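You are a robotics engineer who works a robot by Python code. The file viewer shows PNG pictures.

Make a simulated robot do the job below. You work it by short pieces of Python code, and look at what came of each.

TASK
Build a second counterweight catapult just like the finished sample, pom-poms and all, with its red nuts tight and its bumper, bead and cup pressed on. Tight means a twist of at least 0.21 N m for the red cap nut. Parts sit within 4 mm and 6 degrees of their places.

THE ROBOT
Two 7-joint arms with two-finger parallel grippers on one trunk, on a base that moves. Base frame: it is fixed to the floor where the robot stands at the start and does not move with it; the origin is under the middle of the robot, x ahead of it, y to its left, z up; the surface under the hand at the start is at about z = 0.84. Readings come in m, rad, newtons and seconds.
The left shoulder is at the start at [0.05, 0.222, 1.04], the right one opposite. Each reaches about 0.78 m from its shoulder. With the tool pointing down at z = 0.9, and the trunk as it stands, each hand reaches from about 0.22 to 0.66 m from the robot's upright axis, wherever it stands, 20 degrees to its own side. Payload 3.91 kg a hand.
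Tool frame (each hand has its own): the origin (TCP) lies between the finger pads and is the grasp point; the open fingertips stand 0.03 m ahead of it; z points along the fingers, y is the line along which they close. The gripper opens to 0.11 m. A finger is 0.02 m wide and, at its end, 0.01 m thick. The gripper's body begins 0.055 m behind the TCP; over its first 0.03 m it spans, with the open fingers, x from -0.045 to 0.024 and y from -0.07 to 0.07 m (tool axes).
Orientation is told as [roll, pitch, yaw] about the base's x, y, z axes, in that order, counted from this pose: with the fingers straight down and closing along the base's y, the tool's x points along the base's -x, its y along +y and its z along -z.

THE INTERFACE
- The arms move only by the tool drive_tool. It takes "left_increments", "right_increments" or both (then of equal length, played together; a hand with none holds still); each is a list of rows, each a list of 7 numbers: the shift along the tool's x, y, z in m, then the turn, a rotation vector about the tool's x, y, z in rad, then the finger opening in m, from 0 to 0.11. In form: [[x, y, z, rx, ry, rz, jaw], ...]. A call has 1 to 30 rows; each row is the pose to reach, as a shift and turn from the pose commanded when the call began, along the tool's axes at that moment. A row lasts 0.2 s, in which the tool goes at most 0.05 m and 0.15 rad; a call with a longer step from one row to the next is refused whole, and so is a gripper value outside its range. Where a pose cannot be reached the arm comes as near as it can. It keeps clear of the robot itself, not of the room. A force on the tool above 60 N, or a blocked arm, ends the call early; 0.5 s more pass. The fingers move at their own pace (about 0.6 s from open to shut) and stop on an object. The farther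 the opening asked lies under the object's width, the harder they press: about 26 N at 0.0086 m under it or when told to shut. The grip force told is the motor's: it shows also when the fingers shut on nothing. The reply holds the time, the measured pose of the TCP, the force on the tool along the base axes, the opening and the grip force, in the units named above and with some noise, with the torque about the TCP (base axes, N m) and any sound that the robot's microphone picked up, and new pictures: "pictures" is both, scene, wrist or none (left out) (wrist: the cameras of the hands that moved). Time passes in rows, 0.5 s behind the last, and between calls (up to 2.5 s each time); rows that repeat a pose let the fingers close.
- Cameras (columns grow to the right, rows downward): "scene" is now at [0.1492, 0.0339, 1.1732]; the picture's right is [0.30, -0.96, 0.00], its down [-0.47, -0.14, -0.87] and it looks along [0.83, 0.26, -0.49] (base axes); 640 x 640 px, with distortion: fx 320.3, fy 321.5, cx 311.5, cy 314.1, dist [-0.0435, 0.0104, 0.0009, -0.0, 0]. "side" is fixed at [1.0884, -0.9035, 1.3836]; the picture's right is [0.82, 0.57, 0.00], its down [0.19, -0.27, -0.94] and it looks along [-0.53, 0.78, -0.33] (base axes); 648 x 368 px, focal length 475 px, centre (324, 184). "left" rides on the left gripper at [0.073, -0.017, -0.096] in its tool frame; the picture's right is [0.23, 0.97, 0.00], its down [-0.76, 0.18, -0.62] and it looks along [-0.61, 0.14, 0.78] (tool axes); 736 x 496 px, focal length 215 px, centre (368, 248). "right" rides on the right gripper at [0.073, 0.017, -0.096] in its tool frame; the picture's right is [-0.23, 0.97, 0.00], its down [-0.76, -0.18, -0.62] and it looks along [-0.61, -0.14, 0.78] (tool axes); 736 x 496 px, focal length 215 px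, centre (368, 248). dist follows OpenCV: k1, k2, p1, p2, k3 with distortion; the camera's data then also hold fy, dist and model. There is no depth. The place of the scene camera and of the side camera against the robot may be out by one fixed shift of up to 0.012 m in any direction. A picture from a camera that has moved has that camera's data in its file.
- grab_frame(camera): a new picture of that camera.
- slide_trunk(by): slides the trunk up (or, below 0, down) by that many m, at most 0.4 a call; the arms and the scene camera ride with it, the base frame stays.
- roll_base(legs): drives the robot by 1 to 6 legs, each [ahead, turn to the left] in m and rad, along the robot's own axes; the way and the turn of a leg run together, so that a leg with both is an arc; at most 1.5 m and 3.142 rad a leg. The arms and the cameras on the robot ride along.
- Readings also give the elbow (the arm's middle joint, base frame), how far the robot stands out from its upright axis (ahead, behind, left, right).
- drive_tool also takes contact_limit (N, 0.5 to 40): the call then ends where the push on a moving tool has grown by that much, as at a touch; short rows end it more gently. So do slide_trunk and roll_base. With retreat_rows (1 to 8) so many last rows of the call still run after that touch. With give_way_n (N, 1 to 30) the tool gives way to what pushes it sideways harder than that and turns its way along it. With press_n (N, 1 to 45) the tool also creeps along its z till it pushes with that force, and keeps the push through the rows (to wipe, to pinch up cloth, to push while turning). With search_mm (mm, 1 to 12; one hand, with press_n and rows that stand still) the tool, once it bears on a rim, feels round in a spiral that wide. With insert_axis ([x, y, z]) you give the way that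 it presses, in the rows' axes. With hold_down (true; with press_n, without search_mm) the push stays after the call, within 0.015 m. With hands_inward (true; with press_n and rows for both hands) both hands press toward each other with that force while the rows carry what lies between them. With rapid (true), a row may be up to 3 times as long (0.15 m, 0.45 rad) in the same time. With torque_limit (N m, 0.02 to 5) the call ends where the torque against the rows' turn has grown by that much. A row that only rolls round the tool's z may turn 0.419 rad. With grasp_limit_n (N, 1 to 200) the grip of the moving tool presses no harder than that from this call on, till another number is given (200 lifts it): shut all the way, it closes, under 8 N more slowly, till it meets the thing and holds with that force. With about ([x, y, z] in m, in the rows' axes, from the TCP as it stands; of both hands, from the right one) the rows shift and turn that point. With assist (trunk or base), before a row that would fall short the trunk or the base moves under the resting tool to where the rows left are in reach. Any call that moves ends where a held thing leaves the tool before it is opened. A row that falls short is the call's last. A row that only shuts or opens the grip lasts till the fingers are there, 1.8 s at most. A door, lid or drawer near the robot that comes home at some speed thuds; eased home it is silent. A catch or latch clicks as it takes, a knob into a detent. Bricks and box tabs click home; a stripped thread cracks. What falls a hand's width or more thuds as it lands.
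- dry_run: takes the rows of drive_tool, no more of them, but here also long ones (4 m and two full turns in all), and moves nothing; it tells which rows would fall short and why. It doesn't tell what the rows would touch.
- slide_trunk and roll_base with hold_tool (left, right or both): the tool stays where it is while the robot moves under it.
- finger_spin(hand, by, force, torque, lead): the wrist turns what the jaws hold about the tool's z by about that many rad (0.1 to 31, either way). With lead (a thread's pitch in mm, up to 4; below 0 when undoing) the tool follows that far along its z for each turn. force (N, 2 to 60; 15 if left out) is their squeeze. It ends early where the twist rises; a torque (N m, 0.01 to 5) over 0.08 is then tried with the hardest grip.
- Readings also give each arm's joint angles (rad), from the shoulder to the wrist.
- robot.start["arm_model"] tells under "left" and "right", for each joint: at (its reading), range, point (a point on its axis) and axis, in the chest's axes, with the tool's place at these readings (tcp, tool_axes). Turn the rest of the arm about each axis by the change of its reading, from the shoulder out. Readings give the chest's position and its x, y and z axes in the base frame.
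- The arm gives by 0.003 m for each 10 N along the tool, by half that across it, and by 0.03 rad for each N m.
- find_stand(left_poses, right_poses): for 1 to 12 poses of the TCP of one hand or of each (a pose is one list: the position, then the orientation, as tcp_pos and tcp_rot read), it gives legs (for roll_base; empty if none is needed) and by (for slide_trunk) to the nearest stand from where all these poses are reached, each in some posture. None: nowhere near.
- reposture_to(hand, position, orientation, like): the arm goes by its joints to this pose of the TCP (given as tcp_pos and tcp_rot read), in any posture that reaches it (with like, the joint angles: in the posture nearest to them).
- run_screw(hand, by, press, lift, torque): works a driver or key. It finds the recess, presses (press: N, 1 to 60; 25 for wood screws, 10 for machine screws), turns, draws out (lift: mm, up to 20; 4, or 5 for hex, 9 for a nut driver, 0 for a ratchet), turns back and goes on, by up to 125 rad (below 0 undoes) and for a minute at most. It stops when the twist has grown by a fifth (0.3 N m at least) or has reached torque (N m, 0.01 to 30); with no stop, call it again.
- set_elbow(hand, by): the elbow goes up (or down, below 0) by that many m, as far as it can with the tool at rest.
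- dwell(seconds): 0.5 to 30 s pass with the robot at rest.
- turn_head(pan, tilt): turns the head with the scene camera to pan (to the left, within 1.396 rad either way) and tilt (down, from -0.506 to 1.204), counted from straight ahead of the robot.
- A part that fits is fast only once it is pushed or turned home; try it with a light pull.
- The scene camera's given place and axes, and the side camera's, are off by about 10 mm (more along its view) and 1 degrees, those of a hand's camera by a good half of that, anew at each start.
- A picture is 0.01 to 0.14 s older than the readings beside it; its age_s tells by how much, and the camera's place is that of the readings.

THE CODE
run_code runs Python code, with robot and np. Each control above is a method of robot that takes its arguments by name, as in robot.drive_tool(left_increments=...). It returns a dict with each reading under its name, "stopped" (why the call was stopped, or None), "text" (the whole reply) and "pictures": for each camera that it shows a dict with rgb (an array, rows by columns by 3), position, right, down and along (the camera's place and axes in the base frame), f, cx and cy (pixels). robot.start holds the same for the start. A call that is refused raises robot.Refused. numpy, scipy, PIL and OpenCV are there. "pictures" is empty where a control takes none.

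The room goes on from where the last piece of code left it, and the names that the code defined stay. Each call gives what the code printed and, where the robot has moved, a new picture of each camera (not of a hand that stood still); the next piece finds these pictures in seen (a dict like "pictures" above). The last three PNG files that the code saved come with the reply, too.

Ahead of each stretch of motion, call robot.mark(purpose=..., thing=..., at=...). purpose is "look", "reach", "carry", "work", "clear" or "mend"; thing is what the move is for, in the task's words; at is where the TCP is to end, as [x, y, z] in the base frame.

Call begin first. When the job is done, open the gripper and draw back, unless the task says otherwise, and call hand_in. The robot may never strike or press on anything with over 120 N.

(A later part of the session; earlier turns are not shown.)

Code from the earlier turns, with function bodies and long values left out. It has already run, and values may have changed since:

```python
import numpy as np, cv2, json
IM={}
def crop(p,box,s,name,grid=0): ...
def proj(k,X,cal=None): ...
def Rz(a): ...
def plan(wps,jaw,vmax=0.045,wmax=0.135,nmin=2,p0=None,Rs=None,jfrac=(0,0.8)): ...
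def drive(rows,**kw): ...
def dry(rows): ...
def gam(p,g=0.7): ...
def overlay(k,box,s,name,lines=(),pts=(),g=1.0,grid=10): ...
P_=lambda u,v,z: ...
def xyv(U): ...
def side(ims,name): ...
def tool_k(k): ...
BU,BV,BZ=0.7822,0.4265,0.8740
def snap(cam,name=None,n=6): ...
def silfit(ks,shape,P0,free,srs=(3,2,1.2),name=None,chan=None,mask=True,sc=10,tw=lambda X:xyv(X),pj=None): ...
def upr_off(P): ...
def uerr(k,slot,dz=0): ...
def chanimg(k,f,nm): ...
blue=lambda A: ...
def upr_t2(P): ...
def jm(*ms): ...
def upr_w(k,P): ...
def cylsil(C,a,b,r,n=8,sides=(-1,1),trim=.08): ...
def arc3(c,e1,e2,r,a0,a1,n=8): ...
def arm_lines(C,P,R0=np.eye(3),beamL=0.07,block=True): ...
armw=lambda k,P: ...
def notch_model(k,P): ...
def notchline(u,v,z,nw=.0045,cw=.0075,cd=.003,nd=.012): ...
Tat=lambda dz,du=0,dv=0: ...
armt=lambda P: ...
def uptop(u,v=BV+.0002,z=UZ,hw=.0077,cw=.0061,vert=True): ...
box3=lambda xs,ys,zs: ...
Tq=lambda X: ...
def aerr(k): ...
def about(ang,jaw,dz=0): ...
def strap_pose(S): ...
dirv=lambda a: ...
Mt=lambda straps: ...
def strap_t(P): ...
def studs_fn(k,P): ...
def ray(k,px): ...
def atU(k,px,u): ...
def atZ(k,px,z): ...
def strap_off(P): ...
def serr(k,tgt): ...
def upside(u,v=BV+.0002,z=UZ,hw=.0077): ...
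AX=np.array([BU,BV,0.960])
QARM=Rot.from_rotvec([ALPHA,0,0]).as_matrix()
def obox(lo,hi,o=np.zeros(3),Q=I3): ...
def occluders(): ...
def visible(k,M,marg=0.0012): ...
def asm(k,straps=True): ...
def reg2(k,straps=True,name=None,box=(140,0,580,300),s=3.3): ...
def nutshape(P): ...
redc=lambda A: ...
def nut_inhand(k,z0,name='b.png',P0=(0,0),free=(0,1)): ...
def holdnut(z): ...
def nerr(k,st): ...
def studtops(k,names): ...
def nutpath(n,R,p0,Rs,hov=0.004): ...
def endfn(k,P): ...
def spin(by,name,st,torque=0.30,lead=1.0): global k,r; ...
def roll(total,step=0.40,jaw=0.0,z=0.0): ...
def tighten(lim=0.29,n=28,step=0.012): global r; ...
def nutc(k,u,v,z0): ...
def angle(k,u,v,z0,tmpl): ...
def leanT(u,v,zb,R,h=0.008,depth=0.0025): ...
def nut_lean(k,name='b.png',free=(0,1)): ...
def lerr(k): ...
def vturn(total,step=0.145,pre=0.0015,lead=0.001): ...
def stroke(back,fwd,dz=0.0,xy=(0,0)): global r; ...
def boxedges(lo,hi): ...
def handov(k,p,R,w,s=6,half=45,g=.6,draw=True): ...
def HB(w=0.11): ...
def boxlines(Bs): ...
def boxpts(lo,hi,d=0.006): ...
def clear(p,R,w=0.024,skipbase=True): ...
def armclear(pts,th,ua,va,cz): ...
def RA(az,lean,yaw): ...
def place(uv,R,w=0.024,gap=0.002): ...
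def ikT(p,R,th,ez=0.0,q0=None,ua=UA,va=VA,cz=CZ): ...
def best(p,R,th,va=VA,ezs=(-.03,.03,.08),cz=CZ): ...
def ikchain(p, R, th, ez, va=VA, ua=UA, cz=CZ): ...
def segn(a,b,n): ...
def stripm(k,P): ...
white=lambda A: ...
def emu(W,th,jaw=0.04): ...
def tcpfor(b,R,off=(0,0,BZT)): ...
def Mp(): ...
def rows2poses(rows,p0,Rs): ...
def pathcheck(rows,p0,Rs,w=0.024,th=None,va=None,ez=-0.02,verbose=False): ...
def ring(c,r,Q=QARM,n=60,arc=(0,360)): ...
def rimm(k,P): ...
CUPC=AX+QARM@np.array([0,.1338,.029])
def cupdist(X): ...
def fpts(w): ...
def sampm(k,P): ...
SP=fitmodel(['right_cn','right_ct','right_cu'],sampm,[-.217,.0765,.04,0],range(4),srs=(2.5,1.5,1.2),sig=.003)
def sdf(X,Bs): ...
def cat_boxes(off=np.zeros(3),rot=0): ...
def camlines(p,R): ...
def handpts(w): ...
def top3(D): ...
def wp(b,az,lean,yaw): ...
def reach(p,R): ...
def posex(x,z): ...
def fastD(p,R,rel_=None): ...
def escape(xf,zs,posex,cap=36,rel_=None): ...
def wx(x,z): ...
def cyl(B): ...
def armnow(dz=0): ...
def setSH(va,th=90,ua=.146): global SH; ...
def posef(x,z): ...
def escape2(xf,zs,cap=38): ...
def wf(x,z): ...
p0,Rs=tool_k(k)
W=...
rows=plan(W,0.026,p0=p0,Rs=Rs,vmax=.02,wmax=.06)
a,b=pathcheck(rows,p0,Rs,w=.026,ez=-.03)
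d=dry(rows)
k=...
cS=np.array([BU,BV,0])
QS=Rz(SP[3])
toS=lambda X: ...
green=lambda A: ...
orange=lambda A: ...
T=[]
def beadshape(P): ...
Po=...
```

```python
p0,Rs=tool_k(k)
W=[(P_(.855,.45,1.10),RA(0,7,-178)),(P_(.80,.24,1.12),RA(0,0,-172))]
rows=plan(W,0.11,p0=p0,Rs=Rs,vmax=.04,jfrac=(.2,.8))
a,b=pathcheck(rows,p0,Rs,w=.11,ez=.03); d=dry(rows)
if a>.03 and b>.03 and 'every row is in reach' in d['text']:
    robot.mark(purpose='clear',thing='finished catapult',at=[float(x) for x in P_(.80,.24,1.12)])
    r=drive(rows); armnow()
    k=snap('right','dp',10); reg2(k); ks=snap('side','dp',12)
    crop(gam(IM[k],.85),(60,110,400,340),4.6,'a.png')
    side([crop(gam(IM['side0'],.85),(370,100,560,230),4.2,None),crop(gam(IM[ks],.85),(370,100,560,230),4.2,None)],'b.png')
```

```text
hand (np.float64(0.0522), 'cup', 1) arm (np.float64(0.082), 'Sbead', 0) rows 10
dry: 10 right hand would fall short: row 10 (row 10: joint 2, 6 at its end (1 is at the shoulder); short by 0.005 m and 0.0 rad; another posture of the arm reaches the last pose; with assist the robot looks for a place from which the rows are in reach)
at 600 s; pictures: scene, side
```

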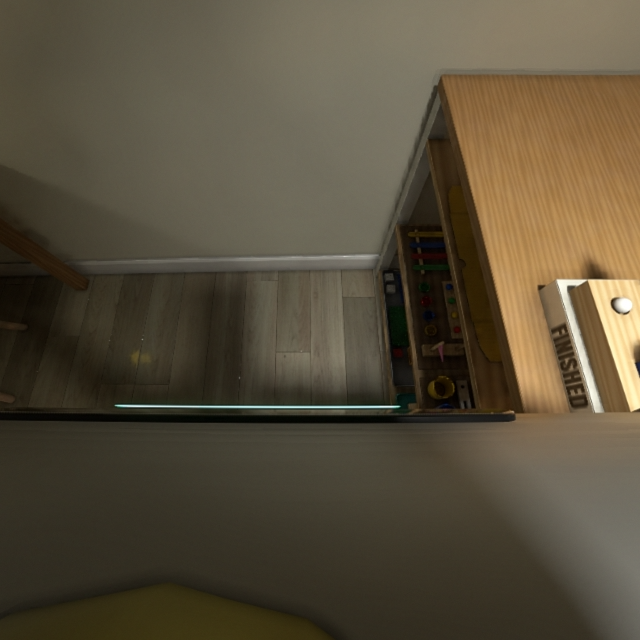

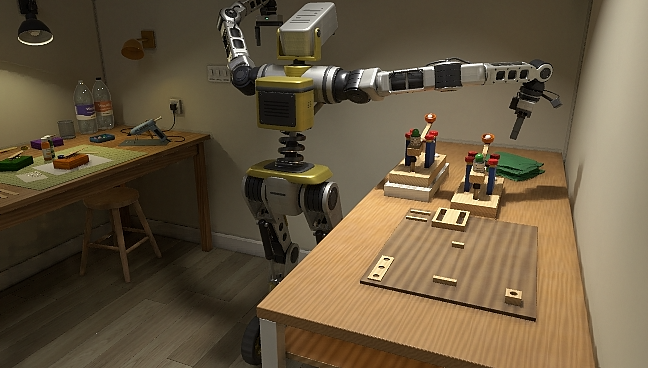

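```python
p0,Rs=tool_k(k)
for end,R in (((.87,.28,1.17),RA(170,18,-178)),((.88,.32,1.18),RA(180,20,-180)),((.86,.40,1.20),RA(180,22,-180))):
    W=[(P_(.868,.47,1.11),RA(0,3,-180)),(P_(*end),R)]
    rows=plan(W,0.11,p0=p0,Rs=Rs,vmax=.04,jfrac=(.2,.8))
    a,b=pathcheck(rows,p0,Rs,w=.11,ez=.03); d=dry(rows)
    if a>.03 and b>.03 and 'every row is in reach' in d['text']:
        robot.mark(purpose='clear',thing='finished catapult',at=[float(x) for x in P_(*end)])
        r=drive(rows); armnow()
        k=snap('right','dp',10); reg2(k); ks=snap('side','dp',12)
        c=proj(k,P_(.74,.46,.93)).astype(int)
        crop(gam(IM[k],.85),(max(0,c[0]-170),max(0,c[1]-115),max(0,c[0]-170)+340,max(0,c[1]-115)+230),4.6,'a.png')
        side([crop(gam(IM['side0'],.85),(370,100,560,230),4.2,None),crop(gam(IM[ks],.85),(370,100,560,230),4.2,None)],'b.png')
        break
```

```text
hand (np.float64(0.0555), 'n4', 0) arm (np.float64(0.0818), 'Sbead', 0) rows 10
dry: 10 every row is in reach
t 602.4 stop None U [0.8675 0.2828 1.1702] rpy [   3.95   17.7  -177.43] F [-0.3  0.2  0.4] T [-0.04  0.01 -0.04] w 0.1102 g 0.1
   q [1.222, 2.56, -1.173, 1.33, -1.504, 1.566, 0.37] elb [0.548 0.198 1.274] chest z 1.184
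   >> right joints allow a turn about the tool's z of: [2.618, -3.316]
   >> stops so far: 2
arm [('Sbead', 146), ('Sn1', 162), ('SupN', 175), ('Sn2', 183)] [0.549 0.199 1.273] [0.81  0.296 1.351]
reg right_dp n 264 med px 0.17 inl 0.93 shift [ 0.2  2.3 -2.3] [0.   0.04 0.04]
at 602 s; pictures: scene, right, side, a.png, b.png
```

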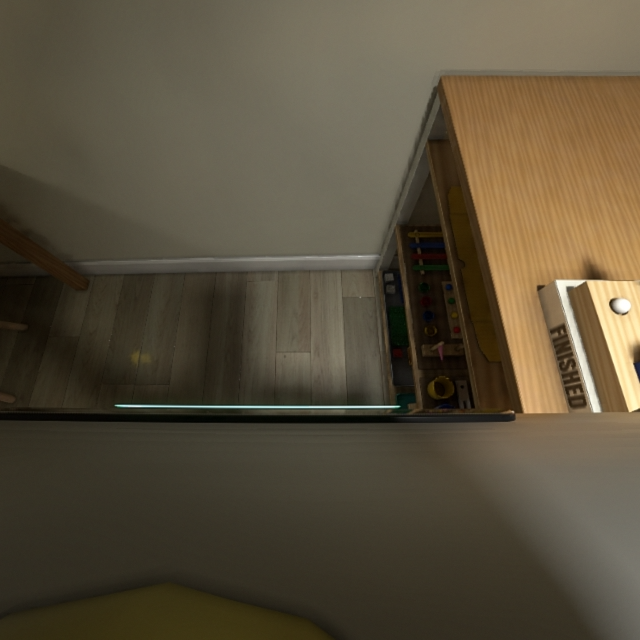

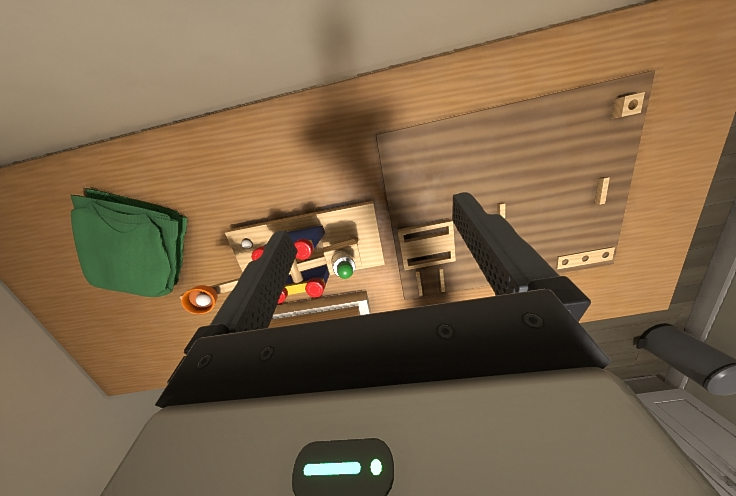

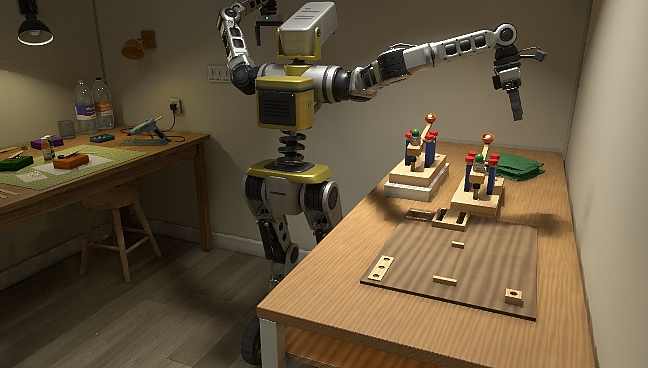

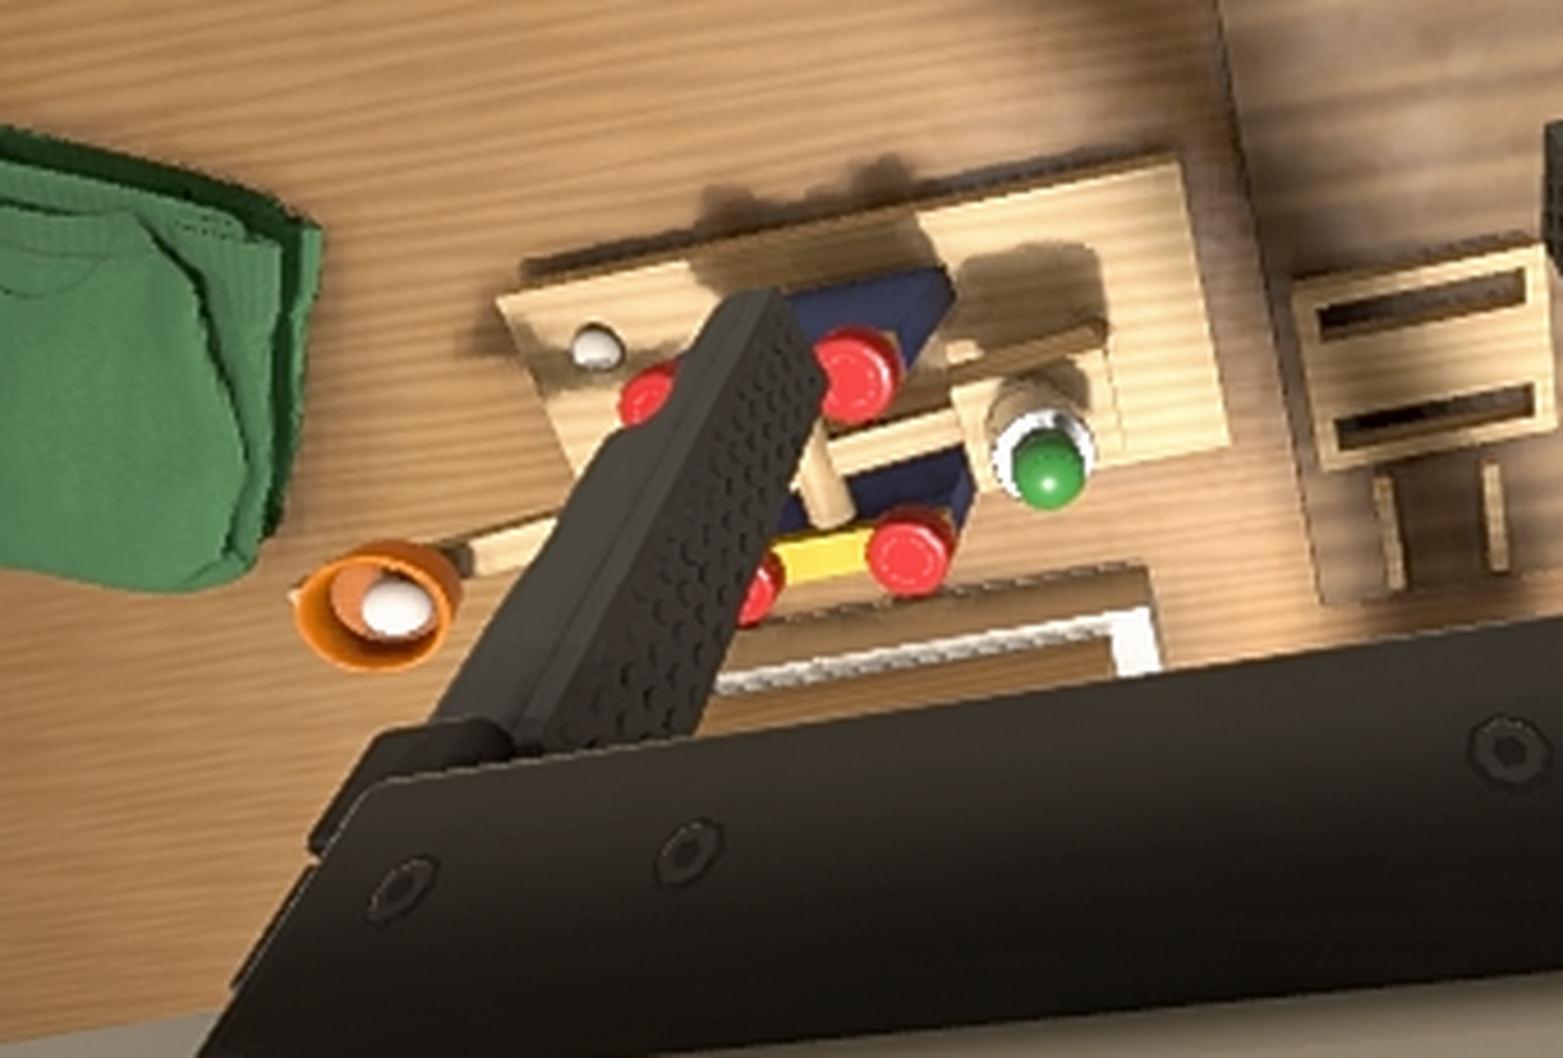

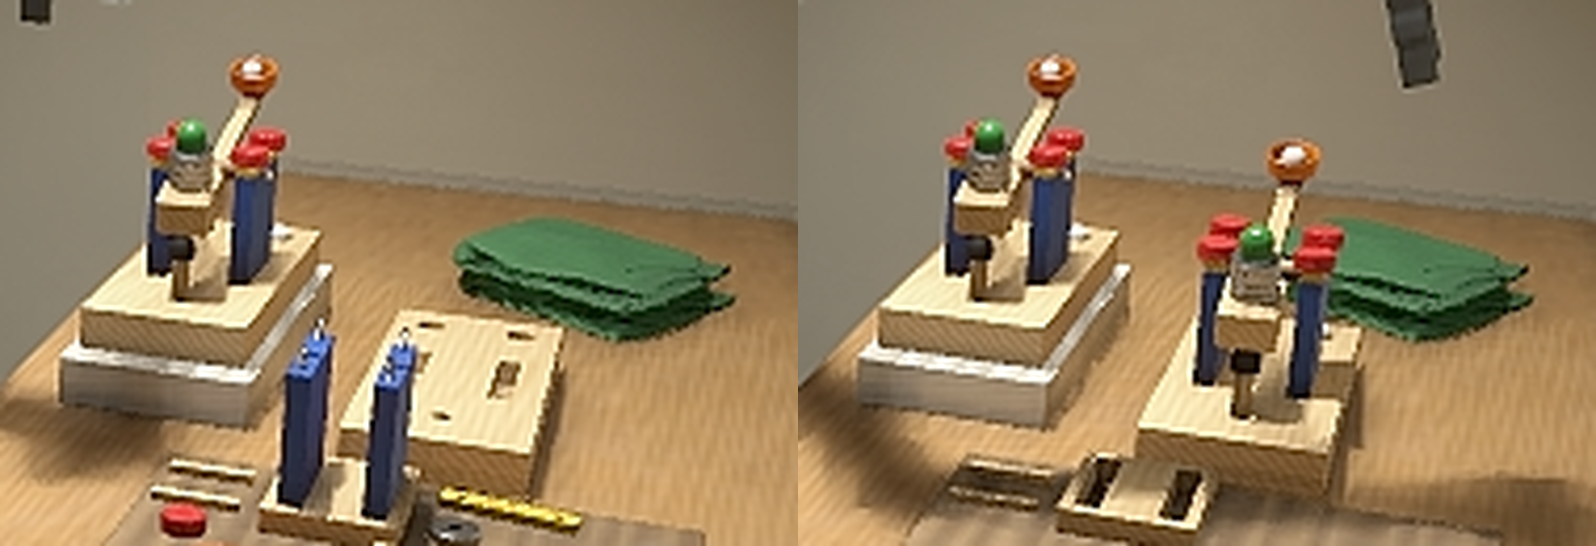

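Request:
hand_in()

```text
Handed in.
```

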